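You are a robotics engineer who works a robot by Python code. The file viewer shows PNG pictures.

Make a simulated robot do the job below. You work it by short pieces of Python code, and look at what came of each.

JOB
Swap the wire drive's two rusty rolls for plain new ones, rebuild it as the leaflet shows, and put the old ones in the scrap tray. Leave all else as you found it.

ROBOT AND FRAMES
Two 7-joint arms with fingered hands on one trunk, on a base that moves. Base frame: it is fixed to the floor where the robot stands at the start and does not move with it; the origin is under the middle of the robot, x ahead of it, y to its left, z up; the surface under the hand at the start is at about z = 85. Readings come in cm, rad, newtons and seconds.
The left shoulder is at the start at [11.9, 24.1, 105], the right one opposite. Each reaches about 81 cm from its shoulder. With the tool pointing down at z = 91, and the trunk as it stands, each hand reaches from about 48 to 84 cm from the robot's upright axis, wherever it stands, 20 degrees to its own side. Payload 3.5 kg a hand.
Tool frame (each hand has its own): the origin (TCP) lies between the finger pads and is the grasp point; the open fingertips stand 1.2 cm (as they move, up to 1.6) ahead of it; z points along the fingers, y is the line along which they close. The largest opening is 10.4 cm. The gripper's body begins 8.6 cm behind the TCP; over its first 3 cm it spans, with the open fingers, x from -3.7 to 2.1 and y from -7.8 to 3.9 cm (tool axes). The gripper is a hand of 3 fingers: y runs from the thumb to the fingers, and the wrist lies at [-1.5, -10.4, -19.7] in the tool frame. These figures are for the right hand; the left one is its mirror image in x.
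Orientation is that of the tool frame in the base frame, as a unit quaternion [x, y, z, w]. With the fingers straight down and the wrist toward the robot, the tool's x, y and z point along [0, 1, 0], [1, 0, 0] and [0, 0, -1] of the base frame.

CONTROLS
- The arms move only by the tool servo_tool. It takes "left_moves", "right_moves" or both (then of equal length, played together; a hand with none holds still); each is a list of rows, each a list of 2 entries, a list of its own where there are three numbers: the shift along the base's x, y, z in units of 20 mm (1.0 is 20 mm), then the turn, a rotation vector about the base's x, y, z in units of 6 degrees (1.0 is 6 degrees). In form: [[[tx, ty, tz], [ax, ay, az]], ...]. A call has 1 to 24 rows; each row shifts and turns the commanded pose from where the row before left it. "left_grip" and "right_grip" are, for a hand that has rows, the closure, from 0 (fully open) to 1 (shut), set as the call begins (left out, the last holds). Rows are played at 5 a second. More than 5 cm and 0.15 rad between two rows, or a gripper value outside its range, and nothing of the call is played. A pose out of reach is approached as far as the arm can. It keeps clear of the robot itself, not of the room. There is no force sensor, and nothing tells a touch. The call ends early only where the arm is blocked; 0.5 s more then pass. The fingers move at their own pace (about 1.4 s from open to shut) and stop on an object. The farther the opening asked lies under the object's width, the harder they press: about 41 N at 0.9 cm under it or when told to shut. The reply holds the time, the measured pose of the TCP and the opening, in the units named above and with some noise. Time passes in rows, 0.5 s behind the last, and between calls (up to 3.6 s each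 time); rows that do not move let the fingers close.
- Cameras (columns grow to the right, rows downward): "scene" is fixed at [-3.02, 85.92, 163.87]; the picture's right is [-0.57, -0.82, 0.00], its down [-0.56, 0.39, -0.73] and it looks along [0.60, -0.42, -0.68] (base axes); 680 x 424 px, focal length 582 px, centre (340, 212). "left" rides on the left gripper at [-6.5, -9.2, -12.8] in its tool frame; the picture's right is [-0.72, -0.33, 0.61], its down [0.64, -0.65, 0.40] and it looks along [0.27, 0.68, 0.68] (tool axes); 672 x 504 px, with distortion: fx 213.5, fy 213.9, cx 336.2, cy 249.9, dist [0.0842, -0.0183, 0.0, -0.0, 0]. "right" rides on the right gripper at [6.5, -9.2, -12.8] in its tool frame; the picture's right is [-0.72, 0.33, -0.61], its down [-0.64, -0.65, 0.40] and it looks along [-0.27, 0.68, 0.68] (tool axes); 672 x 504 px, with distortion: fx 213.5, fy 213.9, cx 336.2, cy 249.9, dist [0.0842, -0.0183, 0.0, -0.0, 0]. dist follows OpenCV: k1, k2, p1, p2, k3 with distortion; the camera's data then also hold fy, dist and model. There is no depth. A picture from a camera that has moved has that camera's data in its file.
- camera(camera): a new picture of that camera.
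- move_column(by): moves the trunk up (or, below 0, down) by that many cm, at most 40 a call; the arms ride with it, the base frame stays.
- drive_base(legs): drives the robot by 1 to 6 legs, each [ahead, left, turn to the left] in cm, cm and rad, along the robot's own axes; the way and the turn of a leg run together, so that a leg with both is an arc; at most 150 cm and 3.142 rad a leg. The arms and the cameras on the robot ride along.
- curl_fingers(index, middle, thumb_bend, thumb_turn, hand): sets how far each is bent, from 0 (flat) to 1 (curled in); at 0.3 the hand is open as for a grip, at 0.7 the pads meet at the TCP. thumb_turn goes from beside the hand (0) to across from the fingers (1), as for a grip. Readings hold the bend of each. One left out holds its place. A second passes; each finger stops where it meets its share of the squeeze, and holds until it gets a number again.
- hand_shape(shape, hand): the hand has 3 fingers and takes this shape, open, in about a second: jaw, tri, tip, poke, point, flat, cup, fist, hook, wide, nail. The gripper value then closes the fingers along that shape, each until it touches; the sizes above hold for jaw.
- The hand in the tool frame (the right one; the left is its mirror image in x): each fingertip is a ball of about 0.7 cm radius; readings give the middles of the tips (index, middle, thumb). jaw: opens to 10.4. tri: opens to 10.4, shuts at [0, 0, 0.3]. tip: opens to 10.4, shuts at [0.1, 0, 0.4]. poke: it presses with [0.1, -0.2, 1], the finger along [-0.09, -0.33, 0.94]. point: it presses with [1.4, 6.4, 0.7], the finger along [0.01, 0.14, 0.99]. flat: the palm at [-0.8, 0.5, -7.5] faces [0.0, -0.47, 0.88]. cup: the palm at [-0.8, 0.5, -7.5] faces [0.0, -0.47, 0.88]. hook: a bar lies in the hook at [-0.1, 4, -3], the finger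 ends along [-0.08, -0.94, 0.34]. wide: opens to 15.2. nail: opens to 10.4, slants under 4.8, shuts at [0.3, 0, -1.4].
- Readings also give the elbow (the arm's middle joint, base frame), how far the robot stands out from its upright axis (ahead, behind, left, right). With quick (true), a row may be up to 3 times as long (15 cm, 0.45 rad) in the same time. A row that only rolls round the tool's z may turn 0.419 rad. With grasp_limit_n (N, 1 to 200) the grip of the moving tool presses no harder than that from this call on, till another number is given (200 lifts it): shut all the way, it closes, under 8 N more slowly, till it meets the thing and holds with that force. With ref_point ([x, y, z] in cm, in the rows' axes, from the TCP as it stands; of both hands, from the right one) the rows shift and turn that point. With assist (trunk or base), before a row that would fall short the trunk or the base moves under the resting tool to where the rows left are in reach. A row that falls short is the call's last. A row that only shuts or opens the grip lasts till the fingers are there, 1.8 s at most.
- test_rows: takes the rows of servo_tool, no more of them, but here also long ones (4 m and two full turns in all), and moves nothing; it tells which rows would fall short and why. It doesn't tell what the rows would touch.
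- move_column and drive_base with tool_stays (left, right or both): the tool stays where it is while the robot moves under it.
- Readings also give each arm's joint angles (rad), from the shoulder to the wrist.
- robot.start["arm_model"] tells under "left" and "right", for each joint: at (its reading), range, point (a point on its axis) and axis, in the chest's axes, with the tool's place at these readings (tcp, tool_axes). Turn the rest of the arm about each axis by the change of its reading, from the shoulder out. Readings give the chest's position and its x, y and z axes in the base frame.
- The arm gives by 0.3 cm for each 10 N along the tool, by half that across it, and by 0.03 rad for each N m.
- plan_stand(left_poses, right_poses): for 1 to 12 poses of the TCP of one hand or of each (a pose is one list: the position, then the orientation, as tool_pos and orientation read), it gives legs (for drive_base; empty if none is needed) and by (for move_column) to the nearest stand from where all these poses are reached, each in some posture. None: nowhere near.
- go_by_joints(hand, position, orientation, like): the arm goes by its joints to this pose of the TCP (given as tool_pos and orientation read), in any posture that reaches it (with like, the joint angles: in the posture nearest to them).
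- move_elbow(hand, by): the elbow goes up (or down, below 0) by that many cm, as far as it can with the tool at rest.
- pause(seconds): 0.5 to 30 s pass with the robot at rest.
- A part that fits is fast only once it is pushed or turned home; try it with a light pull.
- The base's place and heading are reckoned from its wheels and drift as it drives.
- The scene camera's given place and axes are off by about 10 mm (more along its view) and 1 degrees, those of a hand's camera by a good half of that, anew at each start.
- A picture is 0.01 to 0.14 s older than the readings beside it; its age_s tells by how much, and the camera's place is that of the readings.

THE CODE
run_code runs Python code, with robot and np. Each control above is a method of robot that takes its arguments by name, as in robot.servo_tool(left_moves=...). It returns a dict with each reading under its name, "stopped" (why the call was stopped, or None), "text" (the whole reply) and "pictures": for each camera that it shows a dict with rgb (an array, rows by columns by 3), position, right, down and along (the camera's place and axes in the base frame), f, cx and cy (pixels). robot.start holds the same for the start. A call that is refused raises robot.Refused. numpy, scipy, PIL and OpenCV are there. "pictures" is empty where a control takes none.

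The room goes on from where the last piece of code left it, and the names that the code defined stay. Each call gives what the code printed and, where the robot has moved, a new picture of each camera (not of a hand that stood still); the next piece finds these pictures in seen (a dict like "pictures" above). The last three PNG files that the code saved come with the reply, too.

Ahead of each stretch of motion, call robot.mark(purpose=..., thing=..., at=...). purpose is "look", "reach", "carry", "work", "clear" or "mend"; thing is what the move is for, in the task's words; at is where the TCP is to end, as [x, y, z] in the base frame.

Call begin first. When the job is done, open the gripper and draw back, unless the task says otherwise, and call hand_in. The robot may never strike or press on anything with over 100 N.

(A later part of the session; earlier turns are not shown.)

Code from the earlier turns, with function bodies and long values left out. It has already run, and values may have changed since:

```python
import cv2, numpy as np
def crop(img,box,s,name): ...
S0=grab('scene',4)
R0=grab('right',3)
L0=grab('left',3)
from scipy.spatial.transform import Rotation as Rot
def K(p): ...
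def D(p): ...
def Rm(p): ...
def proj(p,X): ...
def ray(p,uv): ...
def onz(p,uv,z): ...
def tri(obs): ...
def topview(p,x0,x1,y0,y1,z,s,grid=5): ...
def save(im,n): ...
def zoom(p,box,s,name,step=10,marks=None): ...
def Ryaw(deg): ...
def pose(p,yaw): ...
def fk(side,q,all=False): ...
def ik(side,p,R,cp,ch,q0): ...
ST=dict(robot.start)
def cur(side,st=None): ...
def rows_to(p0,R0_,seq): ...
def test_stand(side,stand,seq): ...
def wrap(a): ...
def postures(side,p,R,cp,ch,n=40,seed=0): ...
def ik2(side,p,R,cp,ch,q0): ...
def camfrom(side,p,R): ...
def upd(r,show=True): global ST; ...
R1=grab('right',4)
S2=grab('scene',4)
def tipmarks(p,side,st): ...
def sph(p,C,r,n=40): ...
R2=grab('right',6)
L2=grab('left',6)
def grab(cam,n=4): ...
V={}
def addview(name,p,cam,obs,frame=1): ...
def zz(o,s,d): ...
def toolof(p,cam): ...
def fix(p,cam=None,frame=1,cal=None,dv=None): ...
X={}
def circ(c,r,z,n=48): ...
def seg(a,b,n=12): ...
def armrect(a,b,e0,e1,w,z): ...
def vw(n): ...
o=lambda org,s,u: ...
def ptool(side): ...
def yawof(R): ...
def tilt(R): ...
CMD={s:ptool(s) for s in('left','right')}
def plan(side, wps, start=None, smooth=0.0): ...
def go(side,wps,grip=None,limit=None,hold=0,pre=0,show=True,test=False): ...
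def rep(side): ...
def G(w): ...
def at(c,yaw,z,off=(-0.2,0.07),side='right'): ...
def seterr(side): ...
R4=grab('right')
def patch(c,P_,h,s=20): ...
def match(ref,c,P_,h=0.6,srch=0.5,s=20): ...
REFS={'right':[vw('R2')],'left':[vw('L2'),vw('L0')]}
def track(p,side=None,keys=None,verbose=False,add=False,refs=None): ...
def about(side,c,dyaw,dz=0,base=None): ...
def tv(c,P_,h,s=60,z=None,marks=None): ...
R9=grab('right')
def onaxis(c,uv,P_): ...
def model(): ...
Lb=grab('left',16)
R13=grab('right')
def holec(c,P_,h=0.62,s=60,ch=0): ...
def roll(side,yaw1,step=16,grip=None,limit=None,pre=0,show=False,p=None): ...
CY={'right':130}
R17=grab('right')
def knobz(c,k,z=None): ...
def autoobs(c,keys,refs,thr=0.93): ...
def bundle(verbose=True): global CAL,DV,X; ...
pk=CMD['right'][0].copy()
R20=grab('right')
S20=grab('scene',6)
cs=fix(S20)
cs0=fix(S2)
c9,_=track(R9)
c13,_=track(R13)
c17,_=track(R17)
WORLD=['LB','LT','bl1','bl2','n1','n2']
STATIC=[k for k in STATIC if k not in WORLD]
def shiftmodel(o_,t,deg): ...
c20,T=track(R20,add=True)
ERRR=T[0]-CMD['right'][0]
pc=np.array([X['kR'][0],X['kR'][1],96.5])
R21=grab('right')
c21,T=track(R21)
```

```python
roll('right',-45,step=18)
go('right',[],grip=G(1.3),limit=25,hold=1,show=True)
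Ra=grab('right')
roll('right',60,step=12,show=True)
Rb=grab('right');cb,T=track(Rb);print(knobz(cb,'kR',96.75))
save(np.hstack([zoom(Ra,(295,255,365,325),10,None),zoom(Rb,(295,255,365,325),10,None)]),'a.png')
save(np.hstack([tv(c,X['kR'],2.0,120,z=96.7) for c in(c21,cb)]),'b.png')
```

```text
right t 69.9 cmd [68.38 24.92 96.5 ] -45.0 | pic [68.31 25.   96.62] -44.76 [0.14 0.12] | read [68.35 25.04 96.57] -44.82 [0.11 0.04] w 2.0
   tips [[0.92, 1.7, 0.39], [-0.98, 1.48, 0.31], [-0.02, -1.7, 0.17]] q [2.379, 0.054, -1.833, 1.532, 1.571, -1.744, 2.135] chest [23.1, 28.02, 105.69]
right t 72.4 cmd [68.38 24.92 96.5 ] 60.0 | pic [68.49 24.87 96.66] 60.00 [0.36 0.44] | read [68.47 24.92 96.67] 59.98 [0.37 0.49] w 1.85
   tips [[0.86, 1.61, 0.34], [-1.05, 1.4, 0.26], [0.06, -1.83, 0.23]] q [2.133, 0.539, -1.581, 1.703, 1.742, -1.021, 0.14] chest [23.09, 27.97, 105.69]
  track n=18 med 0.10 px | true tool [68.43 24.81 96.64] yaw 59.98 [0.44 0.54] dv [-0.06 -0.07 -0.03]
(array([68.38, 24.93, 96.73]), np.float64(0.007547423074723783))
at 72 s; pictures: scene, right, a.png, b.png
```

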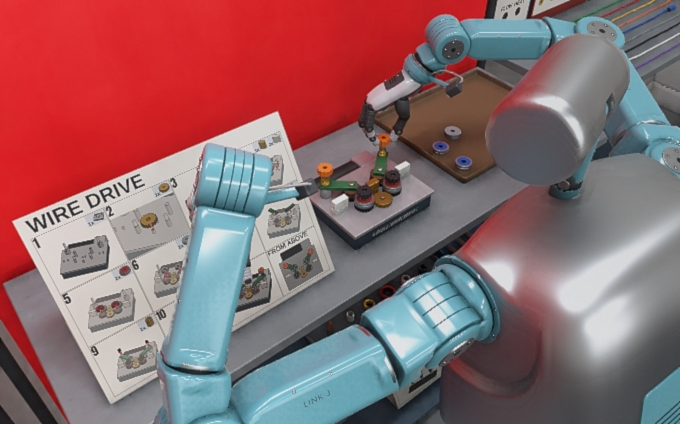

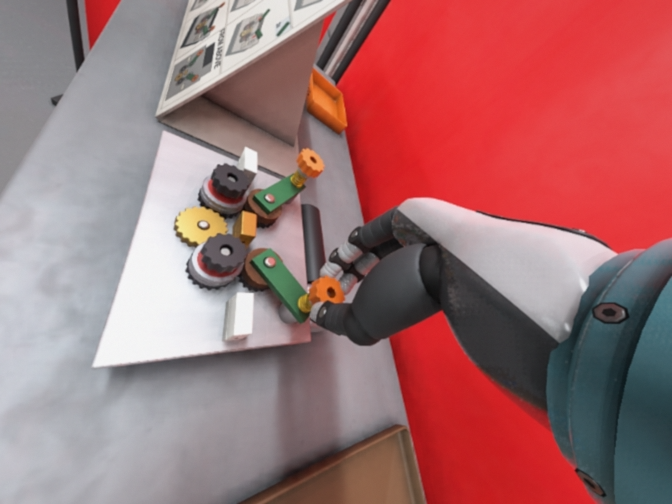

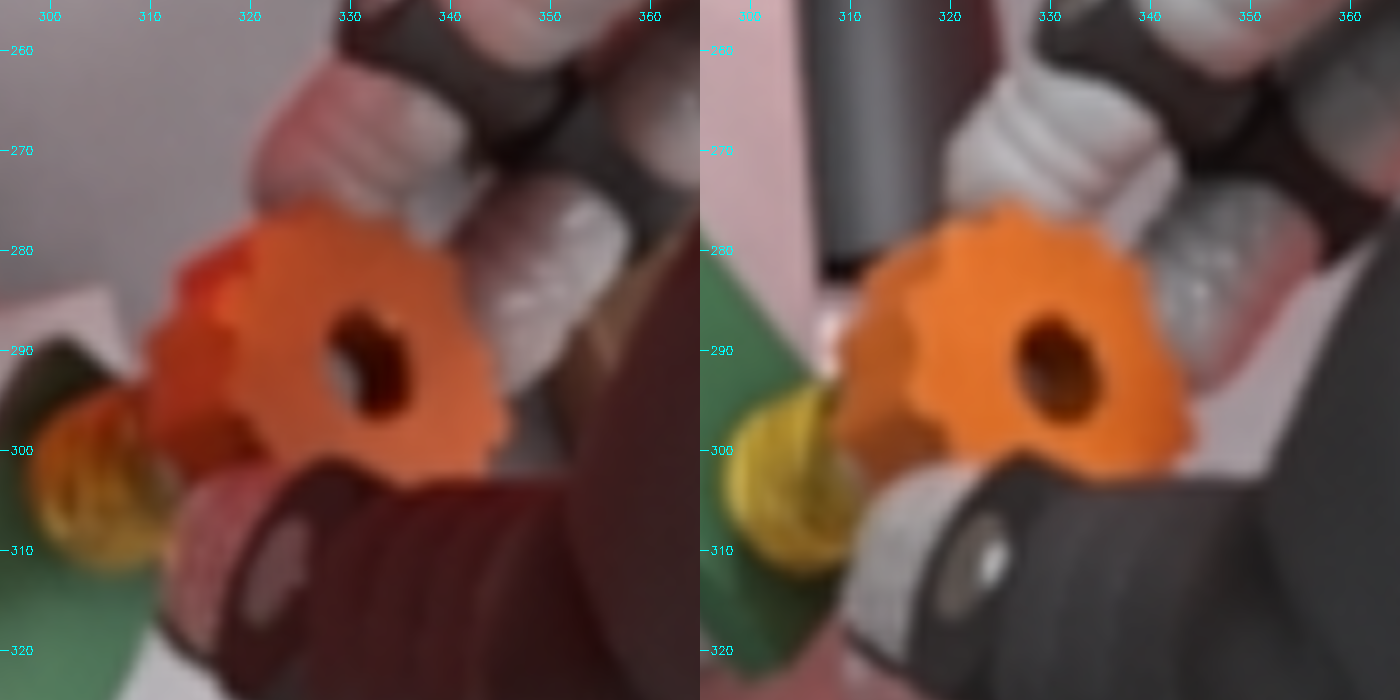

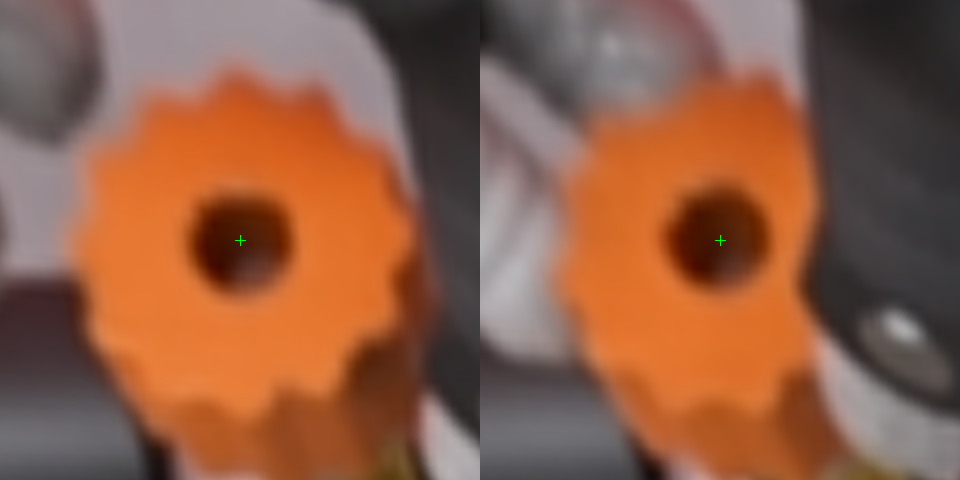

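```python
HIST=[]
def backswing(k,lo,zt,mid=60,side='right'):
    go(side,[],grip=G(3.9),hold=1,show=False)
    roll(side,mid,step=22)
    p=grab(side);c,T=track(p);Q,d=knobz(c,k,zt);print('   knob top',round(Q[2],3),round(d,3),'t',ST['t']);HIST.append((k,Q[2],c))
    roll(side,lo,step=22)
    return Q[2],c
def stroke(hi,side='right',limit=25,step=18):
    go(side,[],grip=G(1.3),limit=limit,hold=1,show=False)
    roll(side,hi,step=step,show=True)
roll('right',125,step=16,show=True)
z,ca=backswing('kR',-65,96.75)
stroke(125)
z,cb=backswing('kR',-65,z)
save(np.hstack([tv(c,X['kR'],2.0,120,z=96.7) for c in(c21,ca,cb)]),'b.png')
save(np.hstack([zoom(c,(290,265,350,325),8,None) for c in(c21,ca,cb)]),'c.png')
```

```text
right t 74.0 cmd [68.38 24.92 96.5 ] 125.0 | pic [68.57 24.93 96.73] 124.72 [0.03 0.69] | read [68.44 25.03 96.65] 124.81 [-0.1   0.69] w 1.86
   tips [[0.87, 1.56, 0.42], [-1.05, 1.4, 0.26], [0.06, -1.83, 0.23]] q [1.965, 0.213, -1.347, 1.002, 2.178, -1.669, -1.271] chest [23.14, 27.97, 105.61]
  track n=18 med 0.12 px | true tool [68.33 24.96 96.67] yaw 59.99 [0.3  0.12] dv [ 0.02 -0.22  0.06]
   knob top 96.718 0.008 t 76.7
right t 82.7 cmd [68.38 24.92 96.5 ] 125.0 | pic [68.42 24.95 96.66] 124.68 [0.05 0.73] | read [68.48 24.92 96.59] 124.81 [0.16 0.65] w 1.93
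   tips [[0.93, 1.68, 0.24], [-0.93, 1.49, 0.35], [-0.11, -1.76, 0.18]] q [1.977, 0.22, -1.36, 1.011, 2.19, -1.663, -1.267] chest [23.36, 28.02, 105.34]
  track n=18 med 0.12 px | true tool [68.36 24.85 96.57] yaw 59.92 [0.2  0.45] dv [-0.02 -0.08  0.06]
   knob top 96.796 0.003 t 85.5
at 87 s; pictures: scene, right, b.png, c.png
```

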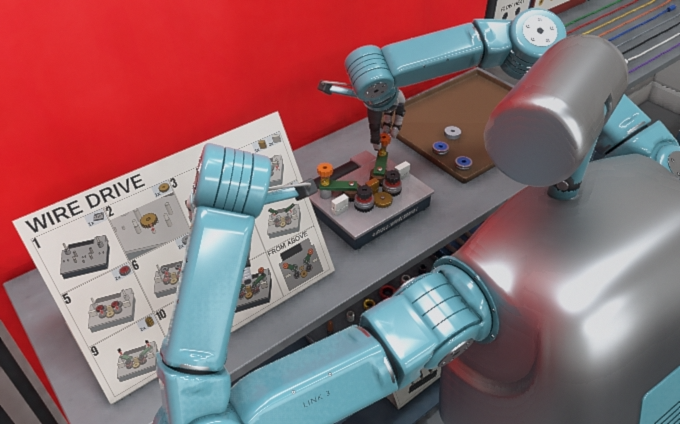

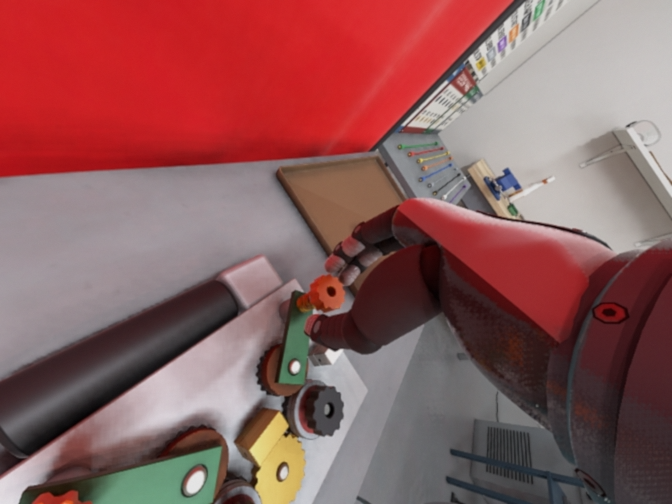

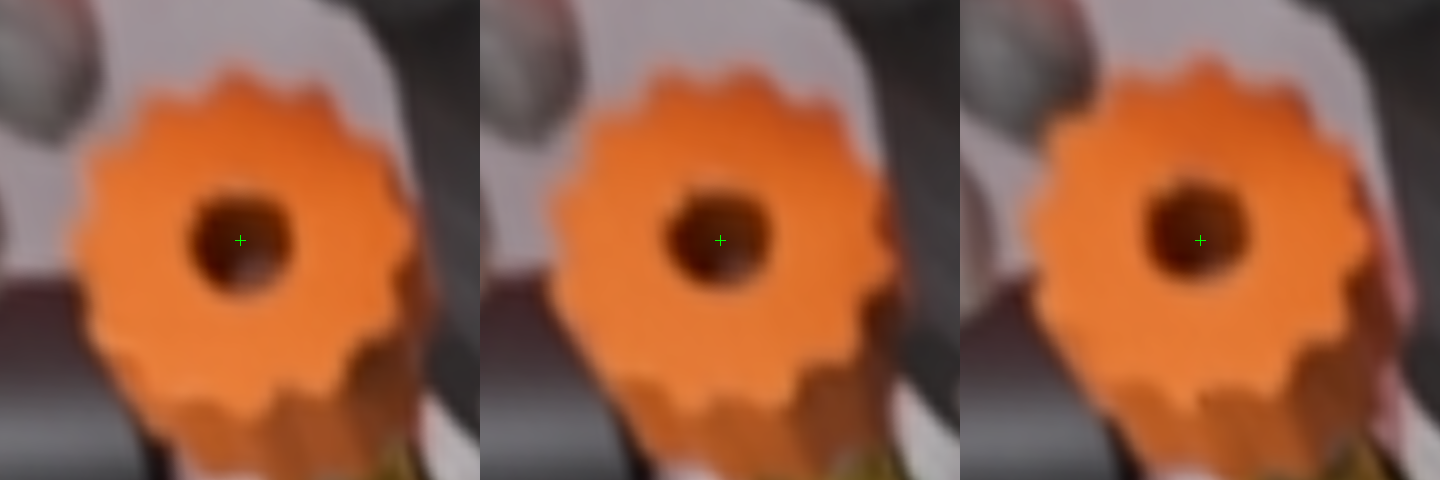

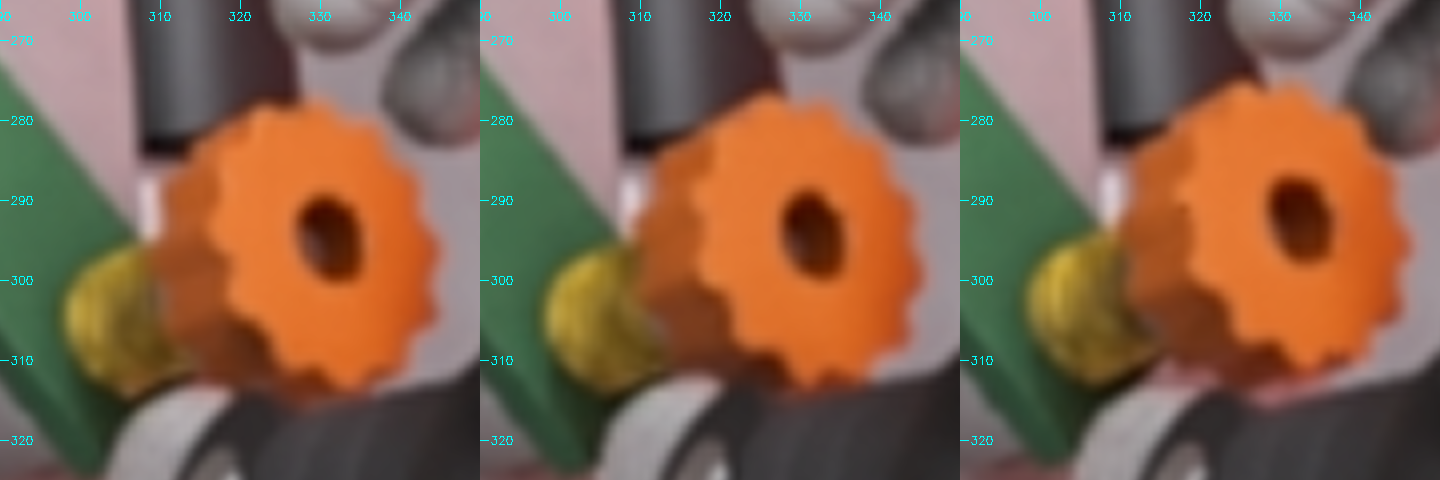

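```python
def sweep(side,yaw1,dz=0,step=20,grip=None,limit=None,xy=None):
    # one call: wait for the fingers, shift a little, then roll about the tool's axis
    p0,R=CMD[side];y0=CY[side];n=int(np.ceil(abs(yaw1-y0)/step))+1
    s=np.linspace(0,1,n+1)[1:];s=0.65*s+0.35*(1-np.cos(np.pi*s))/2
    p1=p0+[0,0,dz]
    if xy is not None: p1[:2]=xy
    poses=([CMD[side]] if grip is not None else [])+([(p1,R)] if np.linalg.norm(p1-p0)>1e-4 else [])+[(p1,Ryaw(y0+(yaw1-y0)*a)) for a in s]
    kw={side+'_moves':[[[float(a) for a in x] for x in row] for row in rows_to(*CMD[side],poses)]}
    if grip is not None: kw[side+'_grip']=float(grip)
    if limit is not None: kw['grasp_limit_n']=limit
    r=robot.servo_tool(**kw);upd(r,False);CMD[side]=poses[-1];CY[side]=yaw1
    if r['stopped']: print('STOPPED',r['stopped'])
    return r
TURN={'kR':880.}
def unscrew(k,side,lo,hi,zt,n,lift=0.3):
    for i in range(n):
        if CY[side]>lo+1: sweep(side,lo,dz=(zt-0.32)-CMD[side][0][2],step=21,grip=G(3.9))
        sweep(side,hi,dz=lift,step=19,grip=G(1.5),limit=17)
        TURN[k]+=hi-lo;ze=zt+0.125*(hi-lo)/360
        c,T=track(grab(side,3));Q,d=knobz(c,k,ze)
        print('   turns %.2f knob top %.3f (thread: %.3f) off %.2f | tool z-cmd %.2f t %.0f'%(TURN[k]/360,Q[2],ze,d,T[0][2]-CMD[side][0][2],ST['t']),ST[side+'_fingertips'])
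        HIST.append((k,Q[2],c));zt=ze
        if Q[2]>ze+0.13 or d>0.12: print('free?');break
    return zt,c
zt,c=unscrew('kR','right',-65,125,96.8,3)
save(np.hstack([zoom(h[2],(290,260,360,330),6,None) for h in HIST[-3:]]),'c.png');zoom(grab('scene'),(345,100,435,190),8,'b.png');
```

```text
track n=13 med 0.25 px | true tool [68.45 24.93 96.79] yaw 125.17 [-0.26  0.6 ] dv [-0.07 -0.08 -0.03]
   turns 2.97 knob top 96.880 (thread: 96.866) off 0.05 | tool z-cmd -0.01 t 91 [[0.82, 1.45, 0.45], [-0.99, 1.47, 0.35], [-0.02, -1.87, 0.29]]
  track n=13 med 0.28 px | true tool [68.44 24.89 97.01] yaw 125.01 [-0.33  0.61] dv [ 0.   -0.04 -0.11]
   turns 3.50 knob top 97.322 (thread: 96.932) off 0.00 | tool z-cmd 0.16 t 99 [[0.85, 1.59, 0.34], [-0.99, 1.67, 0.3], [0.09, -1.65, 0.23]]
free?
at 99 s; pictures: scene, right, c.png, b.png
```

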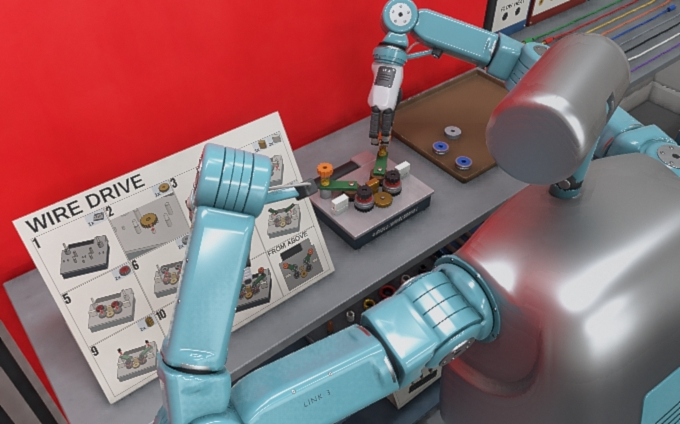

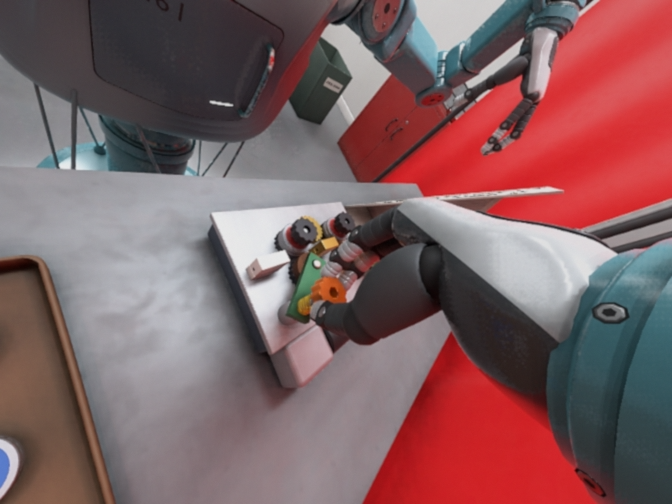

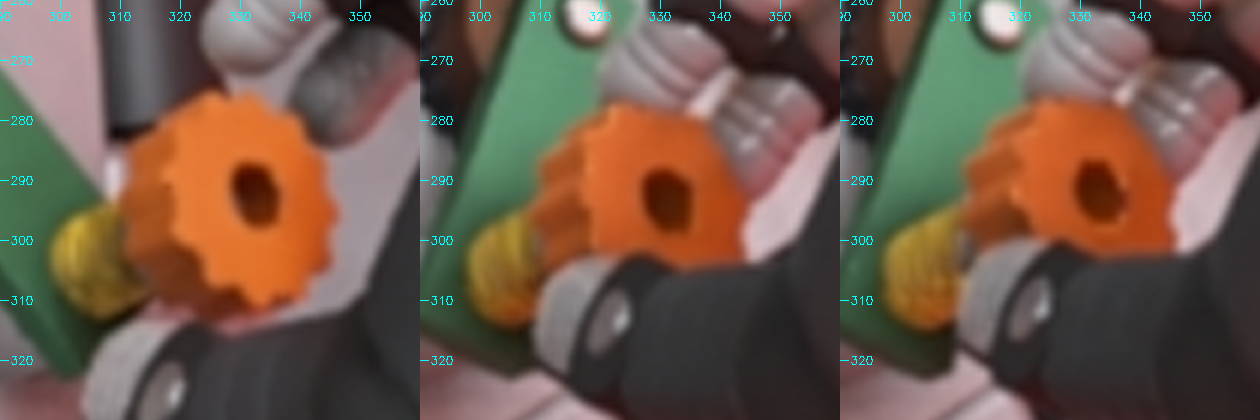

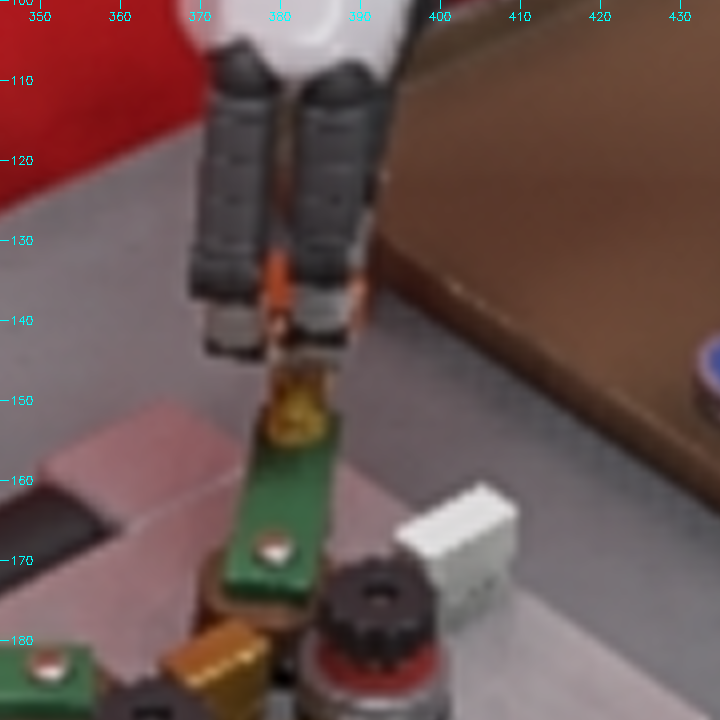

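```python
robot.mark(purpose='carry',thing='right orange knob',at=[60,17,86.6])
p=CMD['right'][0].copy()
go('right',[(p+[0,0,2.4],125,0.6),(np.array([64,19,99.5]),70,1.5)]);CY['right']=70
Rc=grab('right');c,T=track(Rc,add=True);Sc=grab('scene',6)
zoom(Rc,(230,200,390,350),7,'a.png');zoom(Sc,(360,95,470,190),10,'b.png');
```

```text
right t 102.0 cmd [64.  19.  99.5] 70.0 | pic [63.9  19.03 99.64] 69.88 [-0.15  0.39] | read [63.95 19.15 99.67] 69.85 [-0.05  0.36] w 2.18
   tips [[0.85, 1.59, 0.34], [-0.95, 1.78, 0.43], [-0.06, -1.59, 0.21]] q [2.131, 0.74, -1.454, 1.836, 1.918, -1.157, -0.091] chest [23.22, 28.06, 105.63]
  track n=17 med 0.33 px | true tool [63.9  19.07 99.65] yaw 69.86 [-0.12  0.32] dv [0.   0.04 0.01]
at 102 s; pictures: scene, right, a.png, b.png
```

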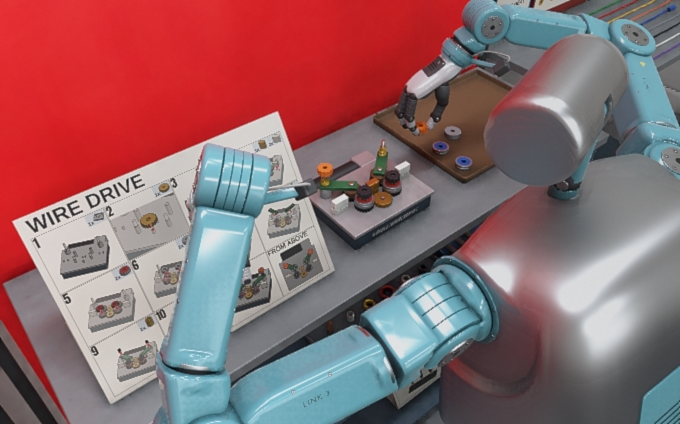

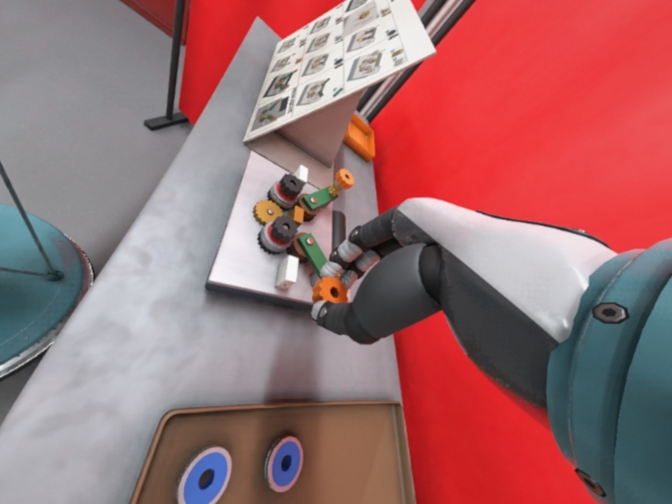

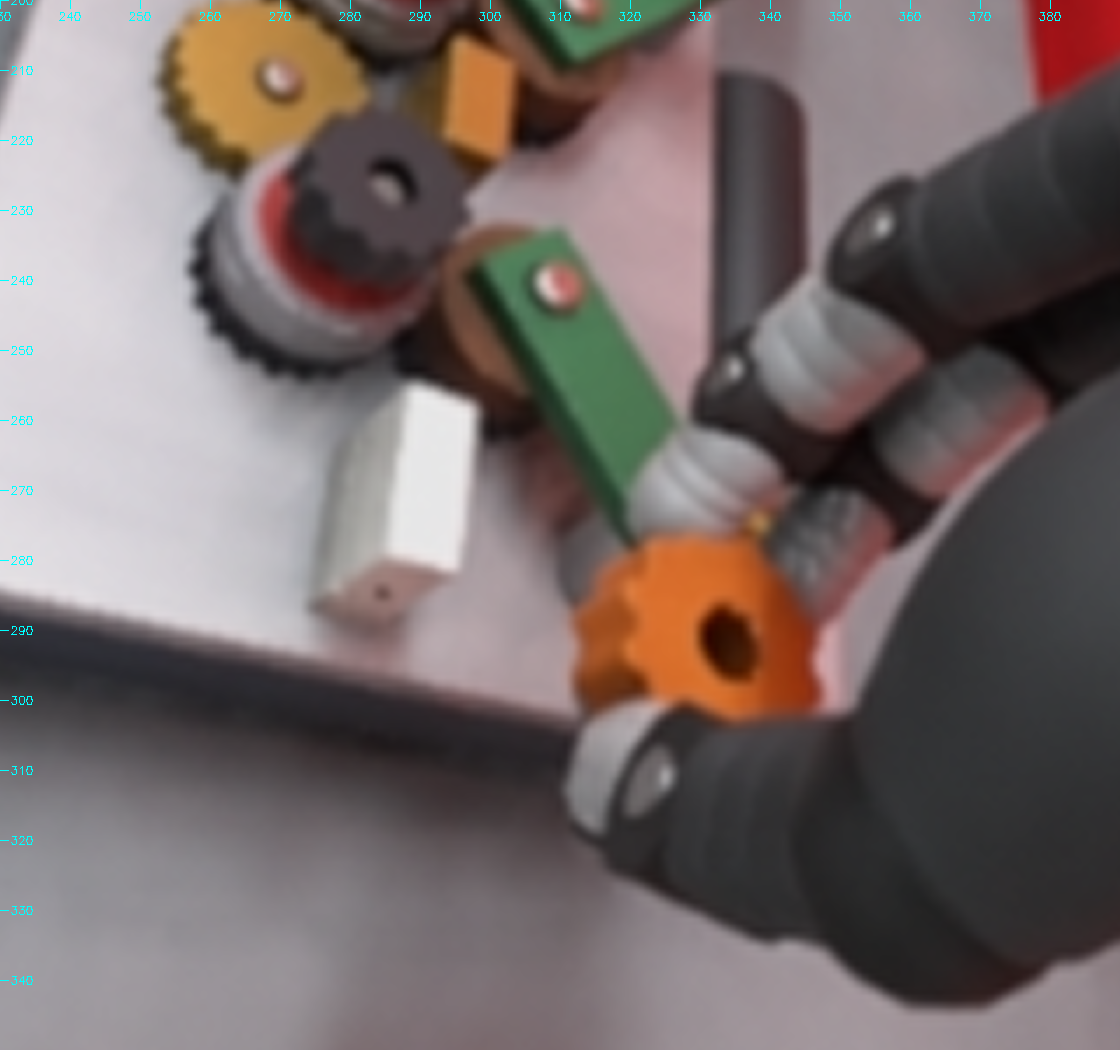

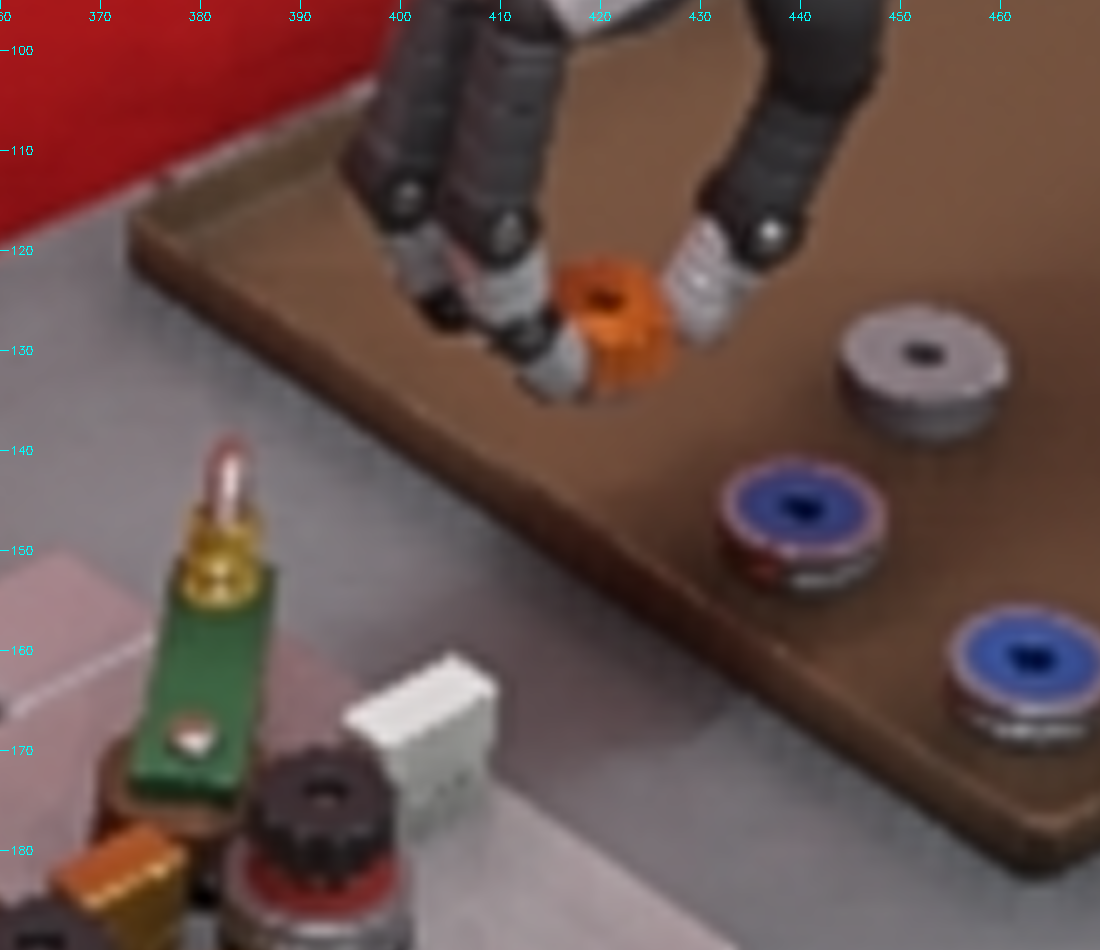

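```python
h=HIST[-1][2]
k=X['kR']
m1=np.vstack([circ(k,0.7,94.5,30),circ(k,0.7,92.5,30)])
a=zoom(h,(292,280,332,320),17,None,marks=proj(h,m1));b=zoom(c20,(298,280,338,320),17,None,marks=proj(c20,m1))
save(np.hstack([a,b]),'a.png')
kl0=np.array([67.28,39.86,96.49]);cl=vw('L2');cr=vw('R0')
m2=np.vstack([circ(kl0,0.7,94.5,24),circ(kl0,0.7,92.5,24),circ(kl0,1.4,95.5,40)])
a=zoom(Lb,(478,62,518,112),17,None,marks=proj(cl,m2));b=zoom(R0,(100,18,140,68),17,None,marks=proj(cr,m2))
save(np.hstack([a,b]),'b.png')
cs=fix(Sc);m3=np.vstack([circ(k,0.7,94.5,24),circ(k,0.7,92.5,24),circ(k,0.4,96.1,16)])
Kc=T[0]+T[1]@np.array([0,0.05,-0.3])
m4=np.vstack([circ(Kc,1.4,Kc[2],24),circ(Kc,0.7,Kc[2]-2,24)])
save(np.hstack([zoom(Sc,(368,132,398,162),22,None,marks=proj(cs,m3)),zoom(Sc,(406,115,436,145),22,None,marks=proj(cs,m4))]),'c.png')
```

```text
at 102 s; pictures: a.png, b.png, c.png
```

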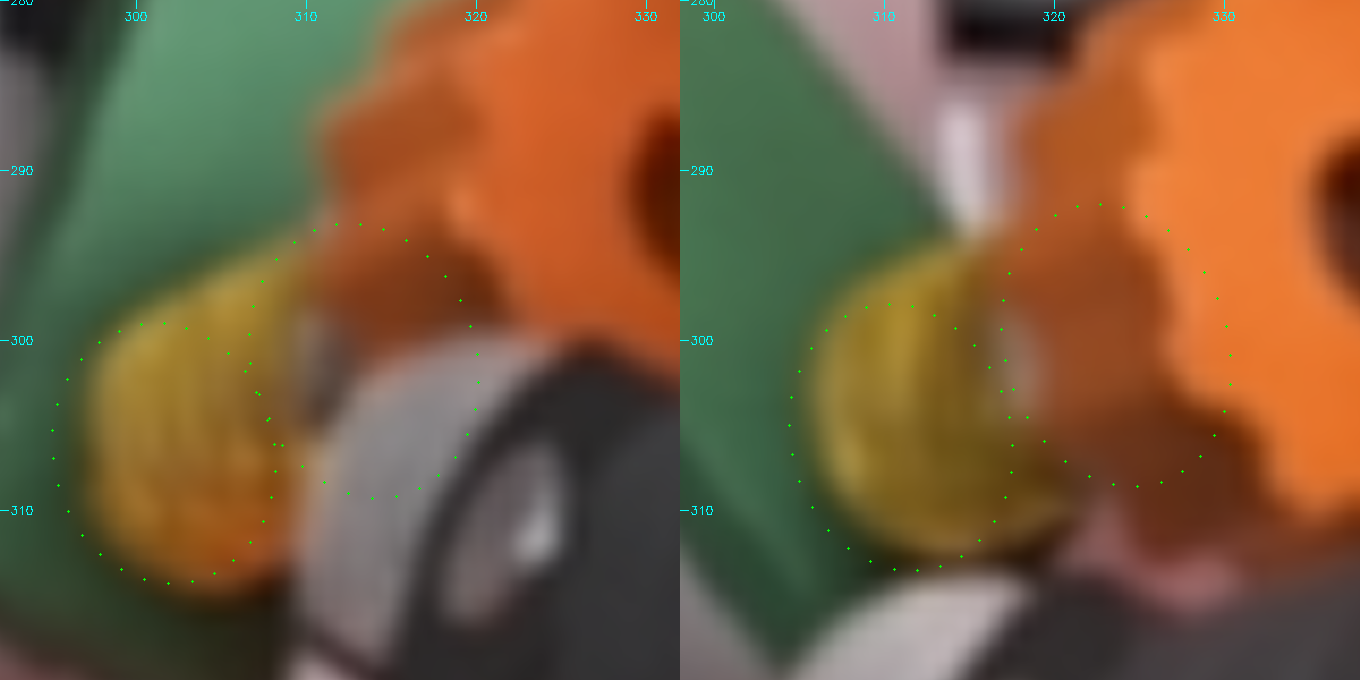

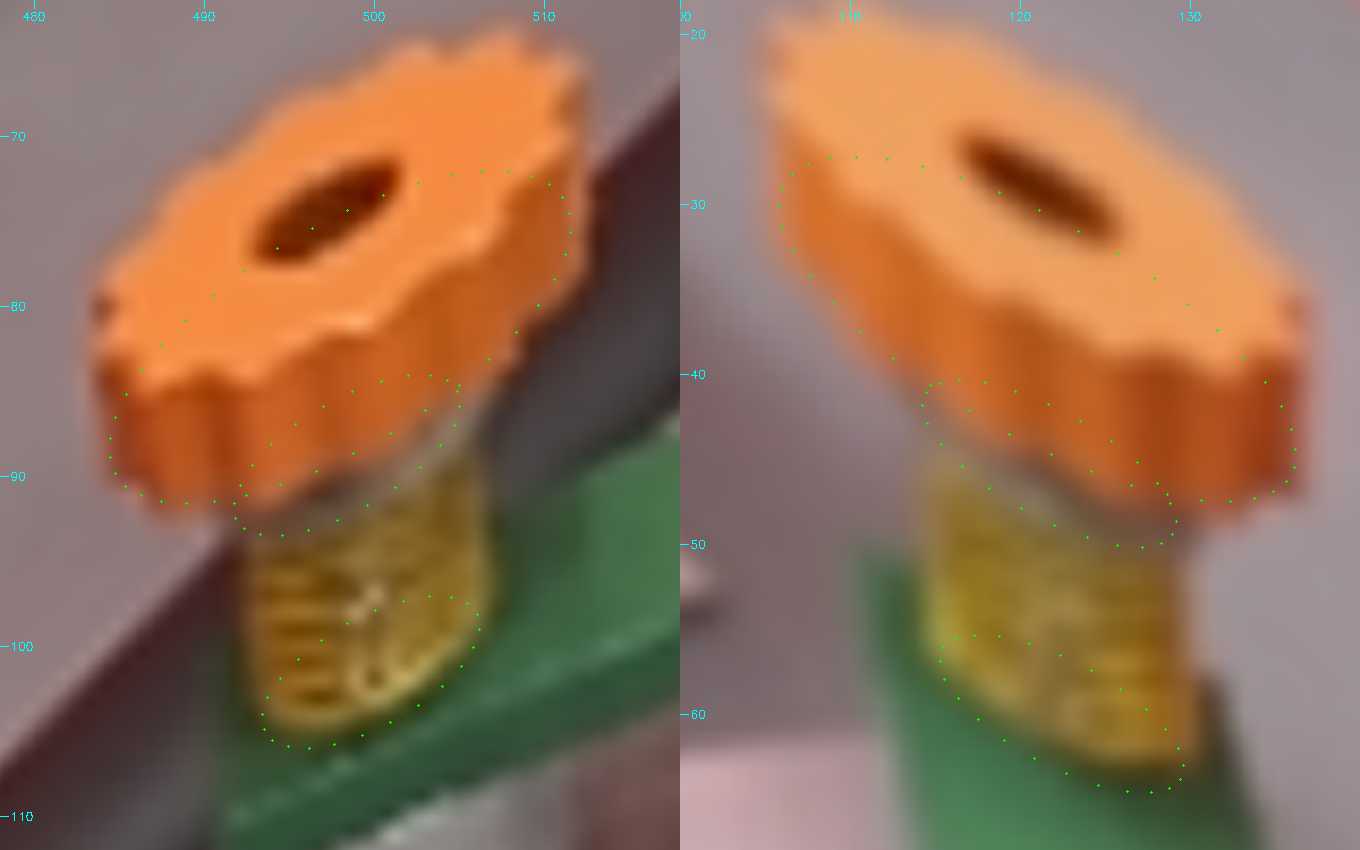

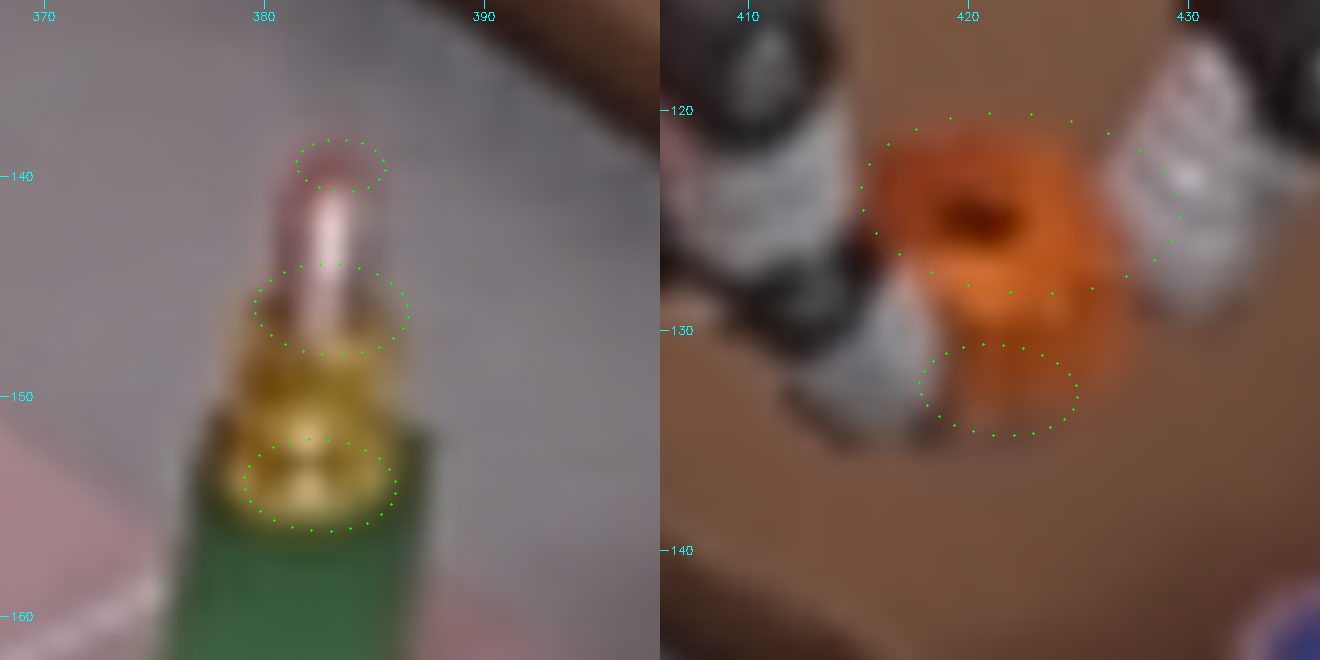

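```python
ims=[zoom(p,(u-12,v-12,u+12,v+12),16,None,step=5) for p,(u,v) in((R0,(385,400)),(S0,(608,135)),(L0,(221,421)),(L2,(318,445)),(R1,(430,382)),(S0,(476,68)))]
save(np.vstack([np.hstack(ims[:3]),np.hstack(ims[3:])]),'a.png')
print(tri([(vw('L2'),np.array((575,175.))),(vw('S'),np.array((354.3,250.3))),(vw('L0'),np.array((365.9,247.5)))]))
zoom(Rc,(160,420,330,504),7,'b.png');
```

```text
(array([55.23, 41.55, 85.65]), [array([-0.2, -0.3]), array([0.1, 0. ]), array([0. , 0.1])])
at 102 s; pictures: a.png, b.png
```

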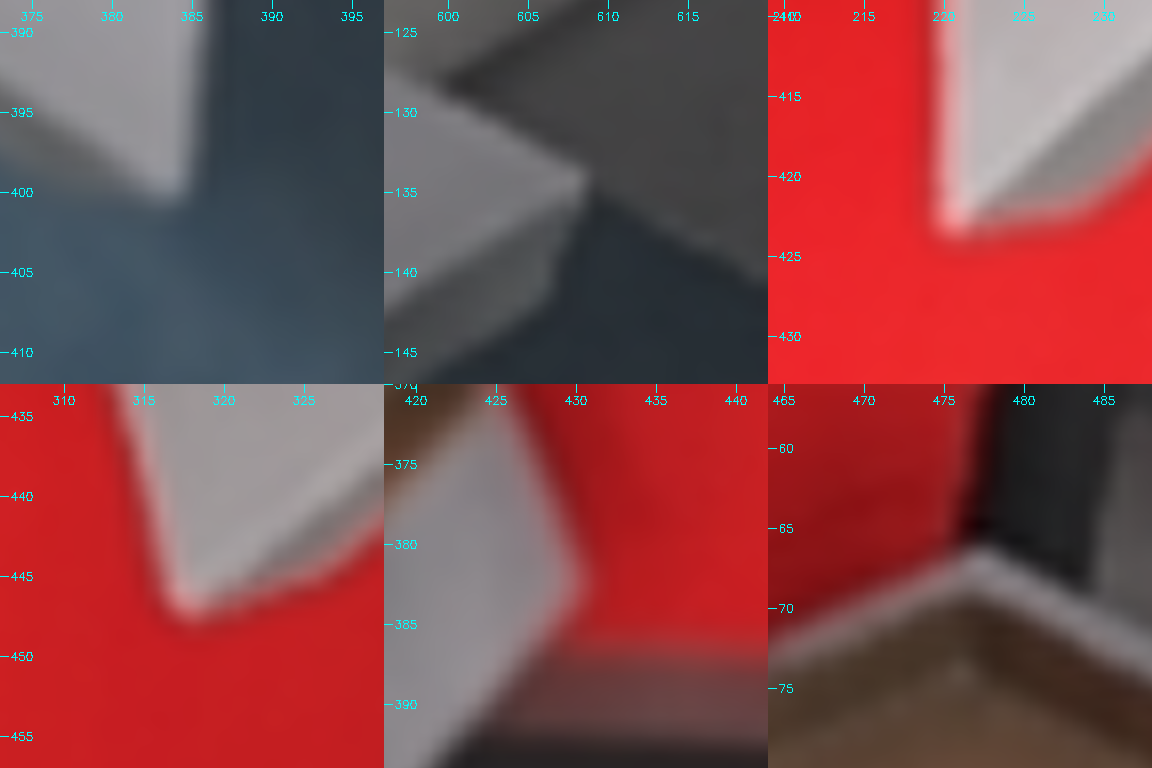

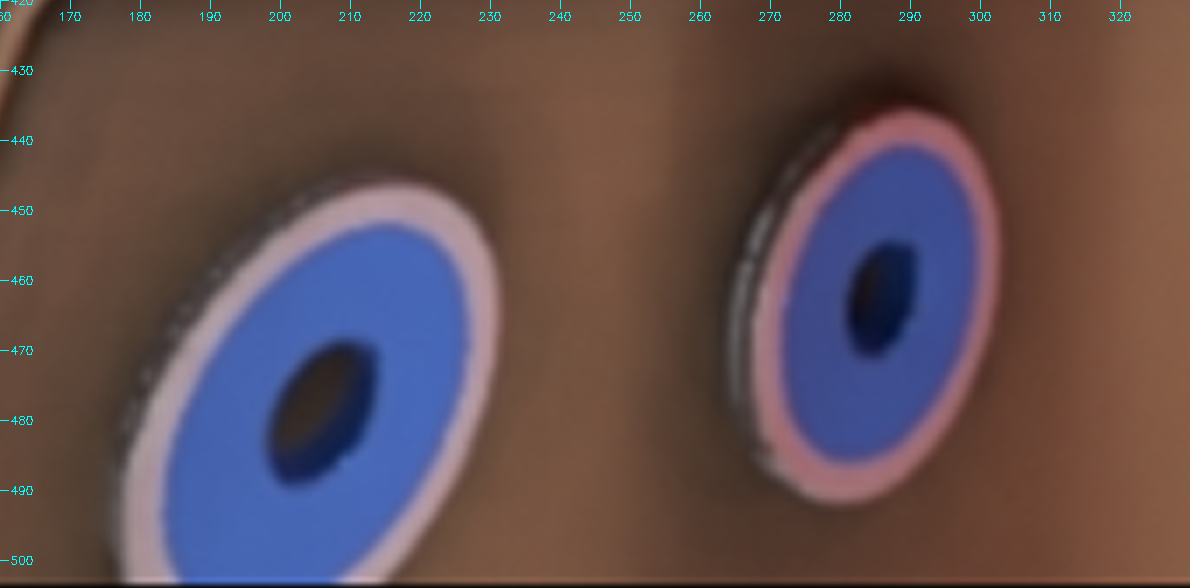

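```python
A=np.array
print(tri([(vw('R0'),A((384.6,400.6))),(vw('S'),A((609,134.)))]))
print(tri([(vw('L0'),A((220,423.5))),(vw('L2'),A((317,447.3)))]))
print(tri([(vw('R1'),A((430.7,382.5))),(vw('S'),A((477,66.2)))]))
for k,uv in(('bl1',(160+882/7,420+298/7)),('bl2',(160+322/7,420+413/7))): print(k,tri([(c,A(uv)),(vw('S'),V['S']['obs'][k]),(vw('R1'),V['R1']['obs'][k]),(vw('L0'),V['L0']['obs'][k])]))
PK={'kR':A([61.,16.6])}
go('right',[(A([61.3,16.8,92]),50,2.5),(A([61,16.6,87.6]),45,1.5)]);CY['right']=45
Rd=grab('right');c,T=track(Rd);Sd=grab('scene',6)
zoom(Rd,(270,240,390,350),7,'a.png');zoom(Sd,(400,130,480,200),12,'b.png');
```

```text
(array([ 51.4 , -29.57,  85.09]), [array([0. , 0.1]), array([-0., -0.])])
(array([44.72, 94.18, 85.04]), [array([-0. ,  0.1]), array([ 0. , -0.2])])
(array([ 91.98, -27.25,  85.09]), [array([0.2, 0. ]), array([0. , 0.1])])
bl1 (array([69.2 ,  7.42, 86.66]), [array([ 0.3, -1.6]), array([0.3, 0.1]), array([0.1, 0.3]), array([-0.1, -0.2])])
bl2 (array([62.23,  7.11, 86.7 ]), [array([ 1.1, -2.5]), array([ 0.2, -0. ]), array([0.1, 0.2]), array([ 0.4, -0.4])])
right t 103.7 cmd [61.  16.6 87.6] 45.0 | pic [60.96 16.67 87.62] 44.93 [-0.03 -0.02] | read [60.93 16.87 87.63] 45.08 [-0.06  0.15] w 2.16
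   tips [[0.85, 1.59, 0.34], [-0.95, 1.78, 0.43], [-0.06, -1.59, 0.21]] q [2.035, 0.901, -1.681, 2.257, 1.292, -0.99, 0.677] chest [23.3, 28.01, 105.44]
  track n=9 med 0.60 px | true tool [61.   16.82 87.66] yaw 45.05 [-0.08  0.  ] dv [0.04 0.16 0.04]
at 104 s; pictures: scene, right, a.png, b.png
```

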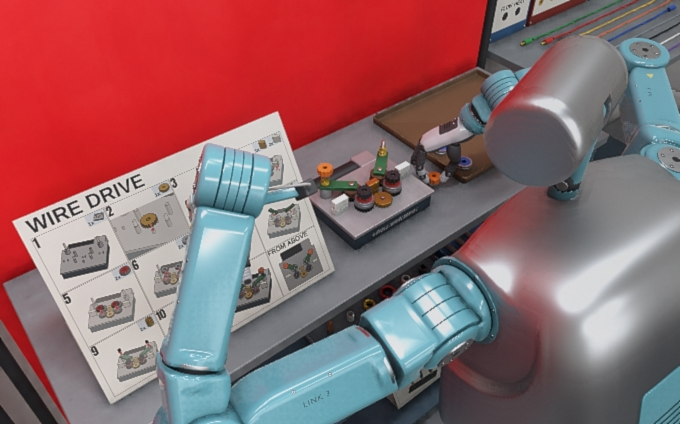

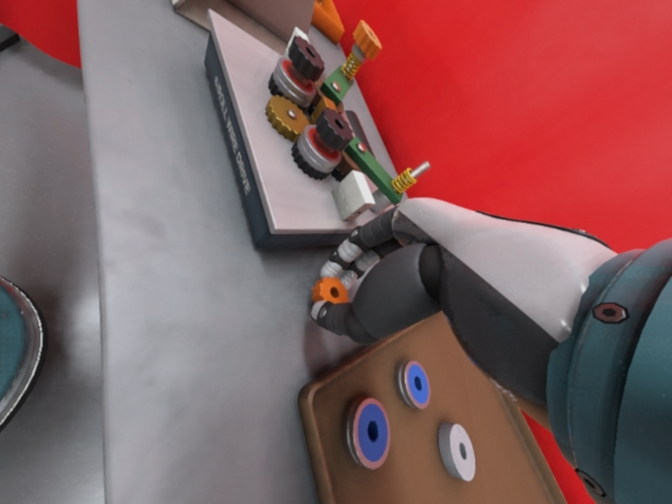

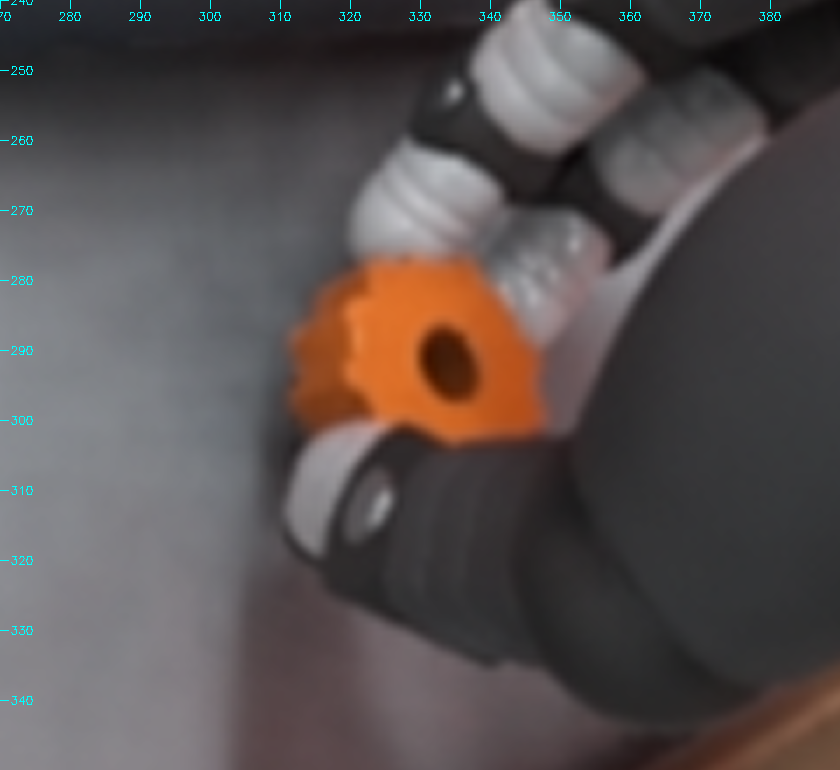

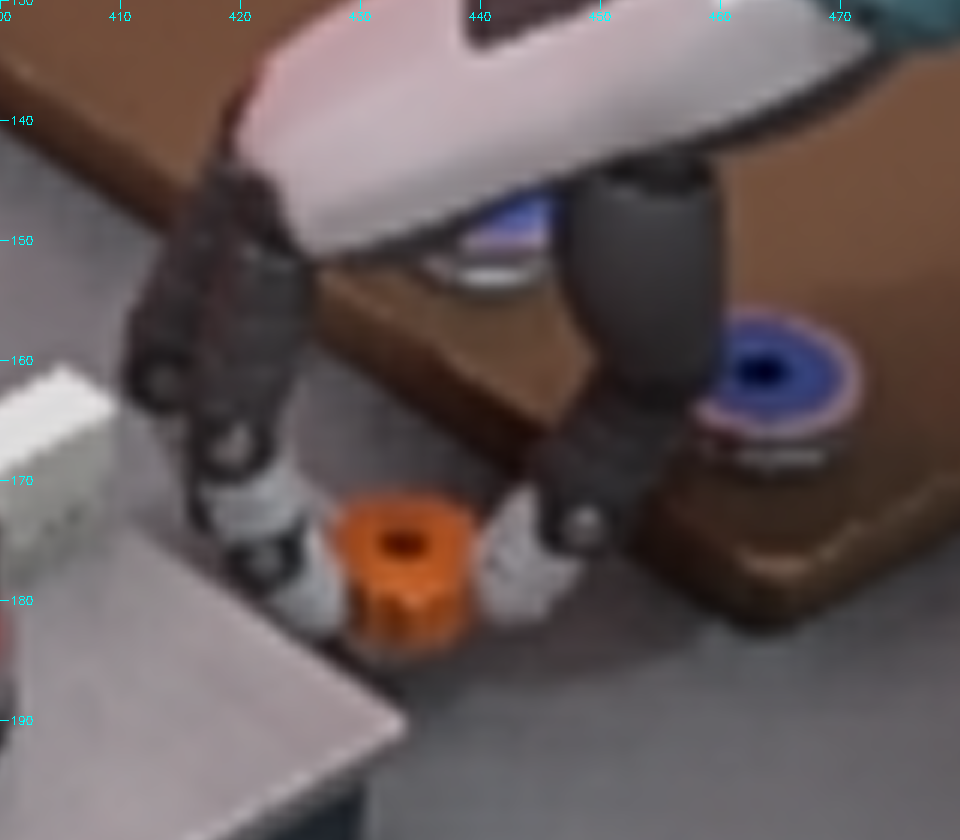

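```python
kl=X['kL'];kr=X['kR']
m=np.vstack([circ(kl,0.7,94.4,24),circ(kl,0.7,92.5,24),circ(kl,1.45,95.45,40),circ(kl,1.45,96.5,40),circ(kr,0.7,94.4,24),circ(kr,0.7,92.5,24),circ(kr,0.38,96.1,16)])
save(np.hstack([zoom(Rd,(330,10,390,90),12,None,marks=proj(c,m)),zoom(Rd,(380,140,440,220),12,None,marks=proj(c,m))]),'a.png')
```

```text
at 104 s; pictures: a.png
```

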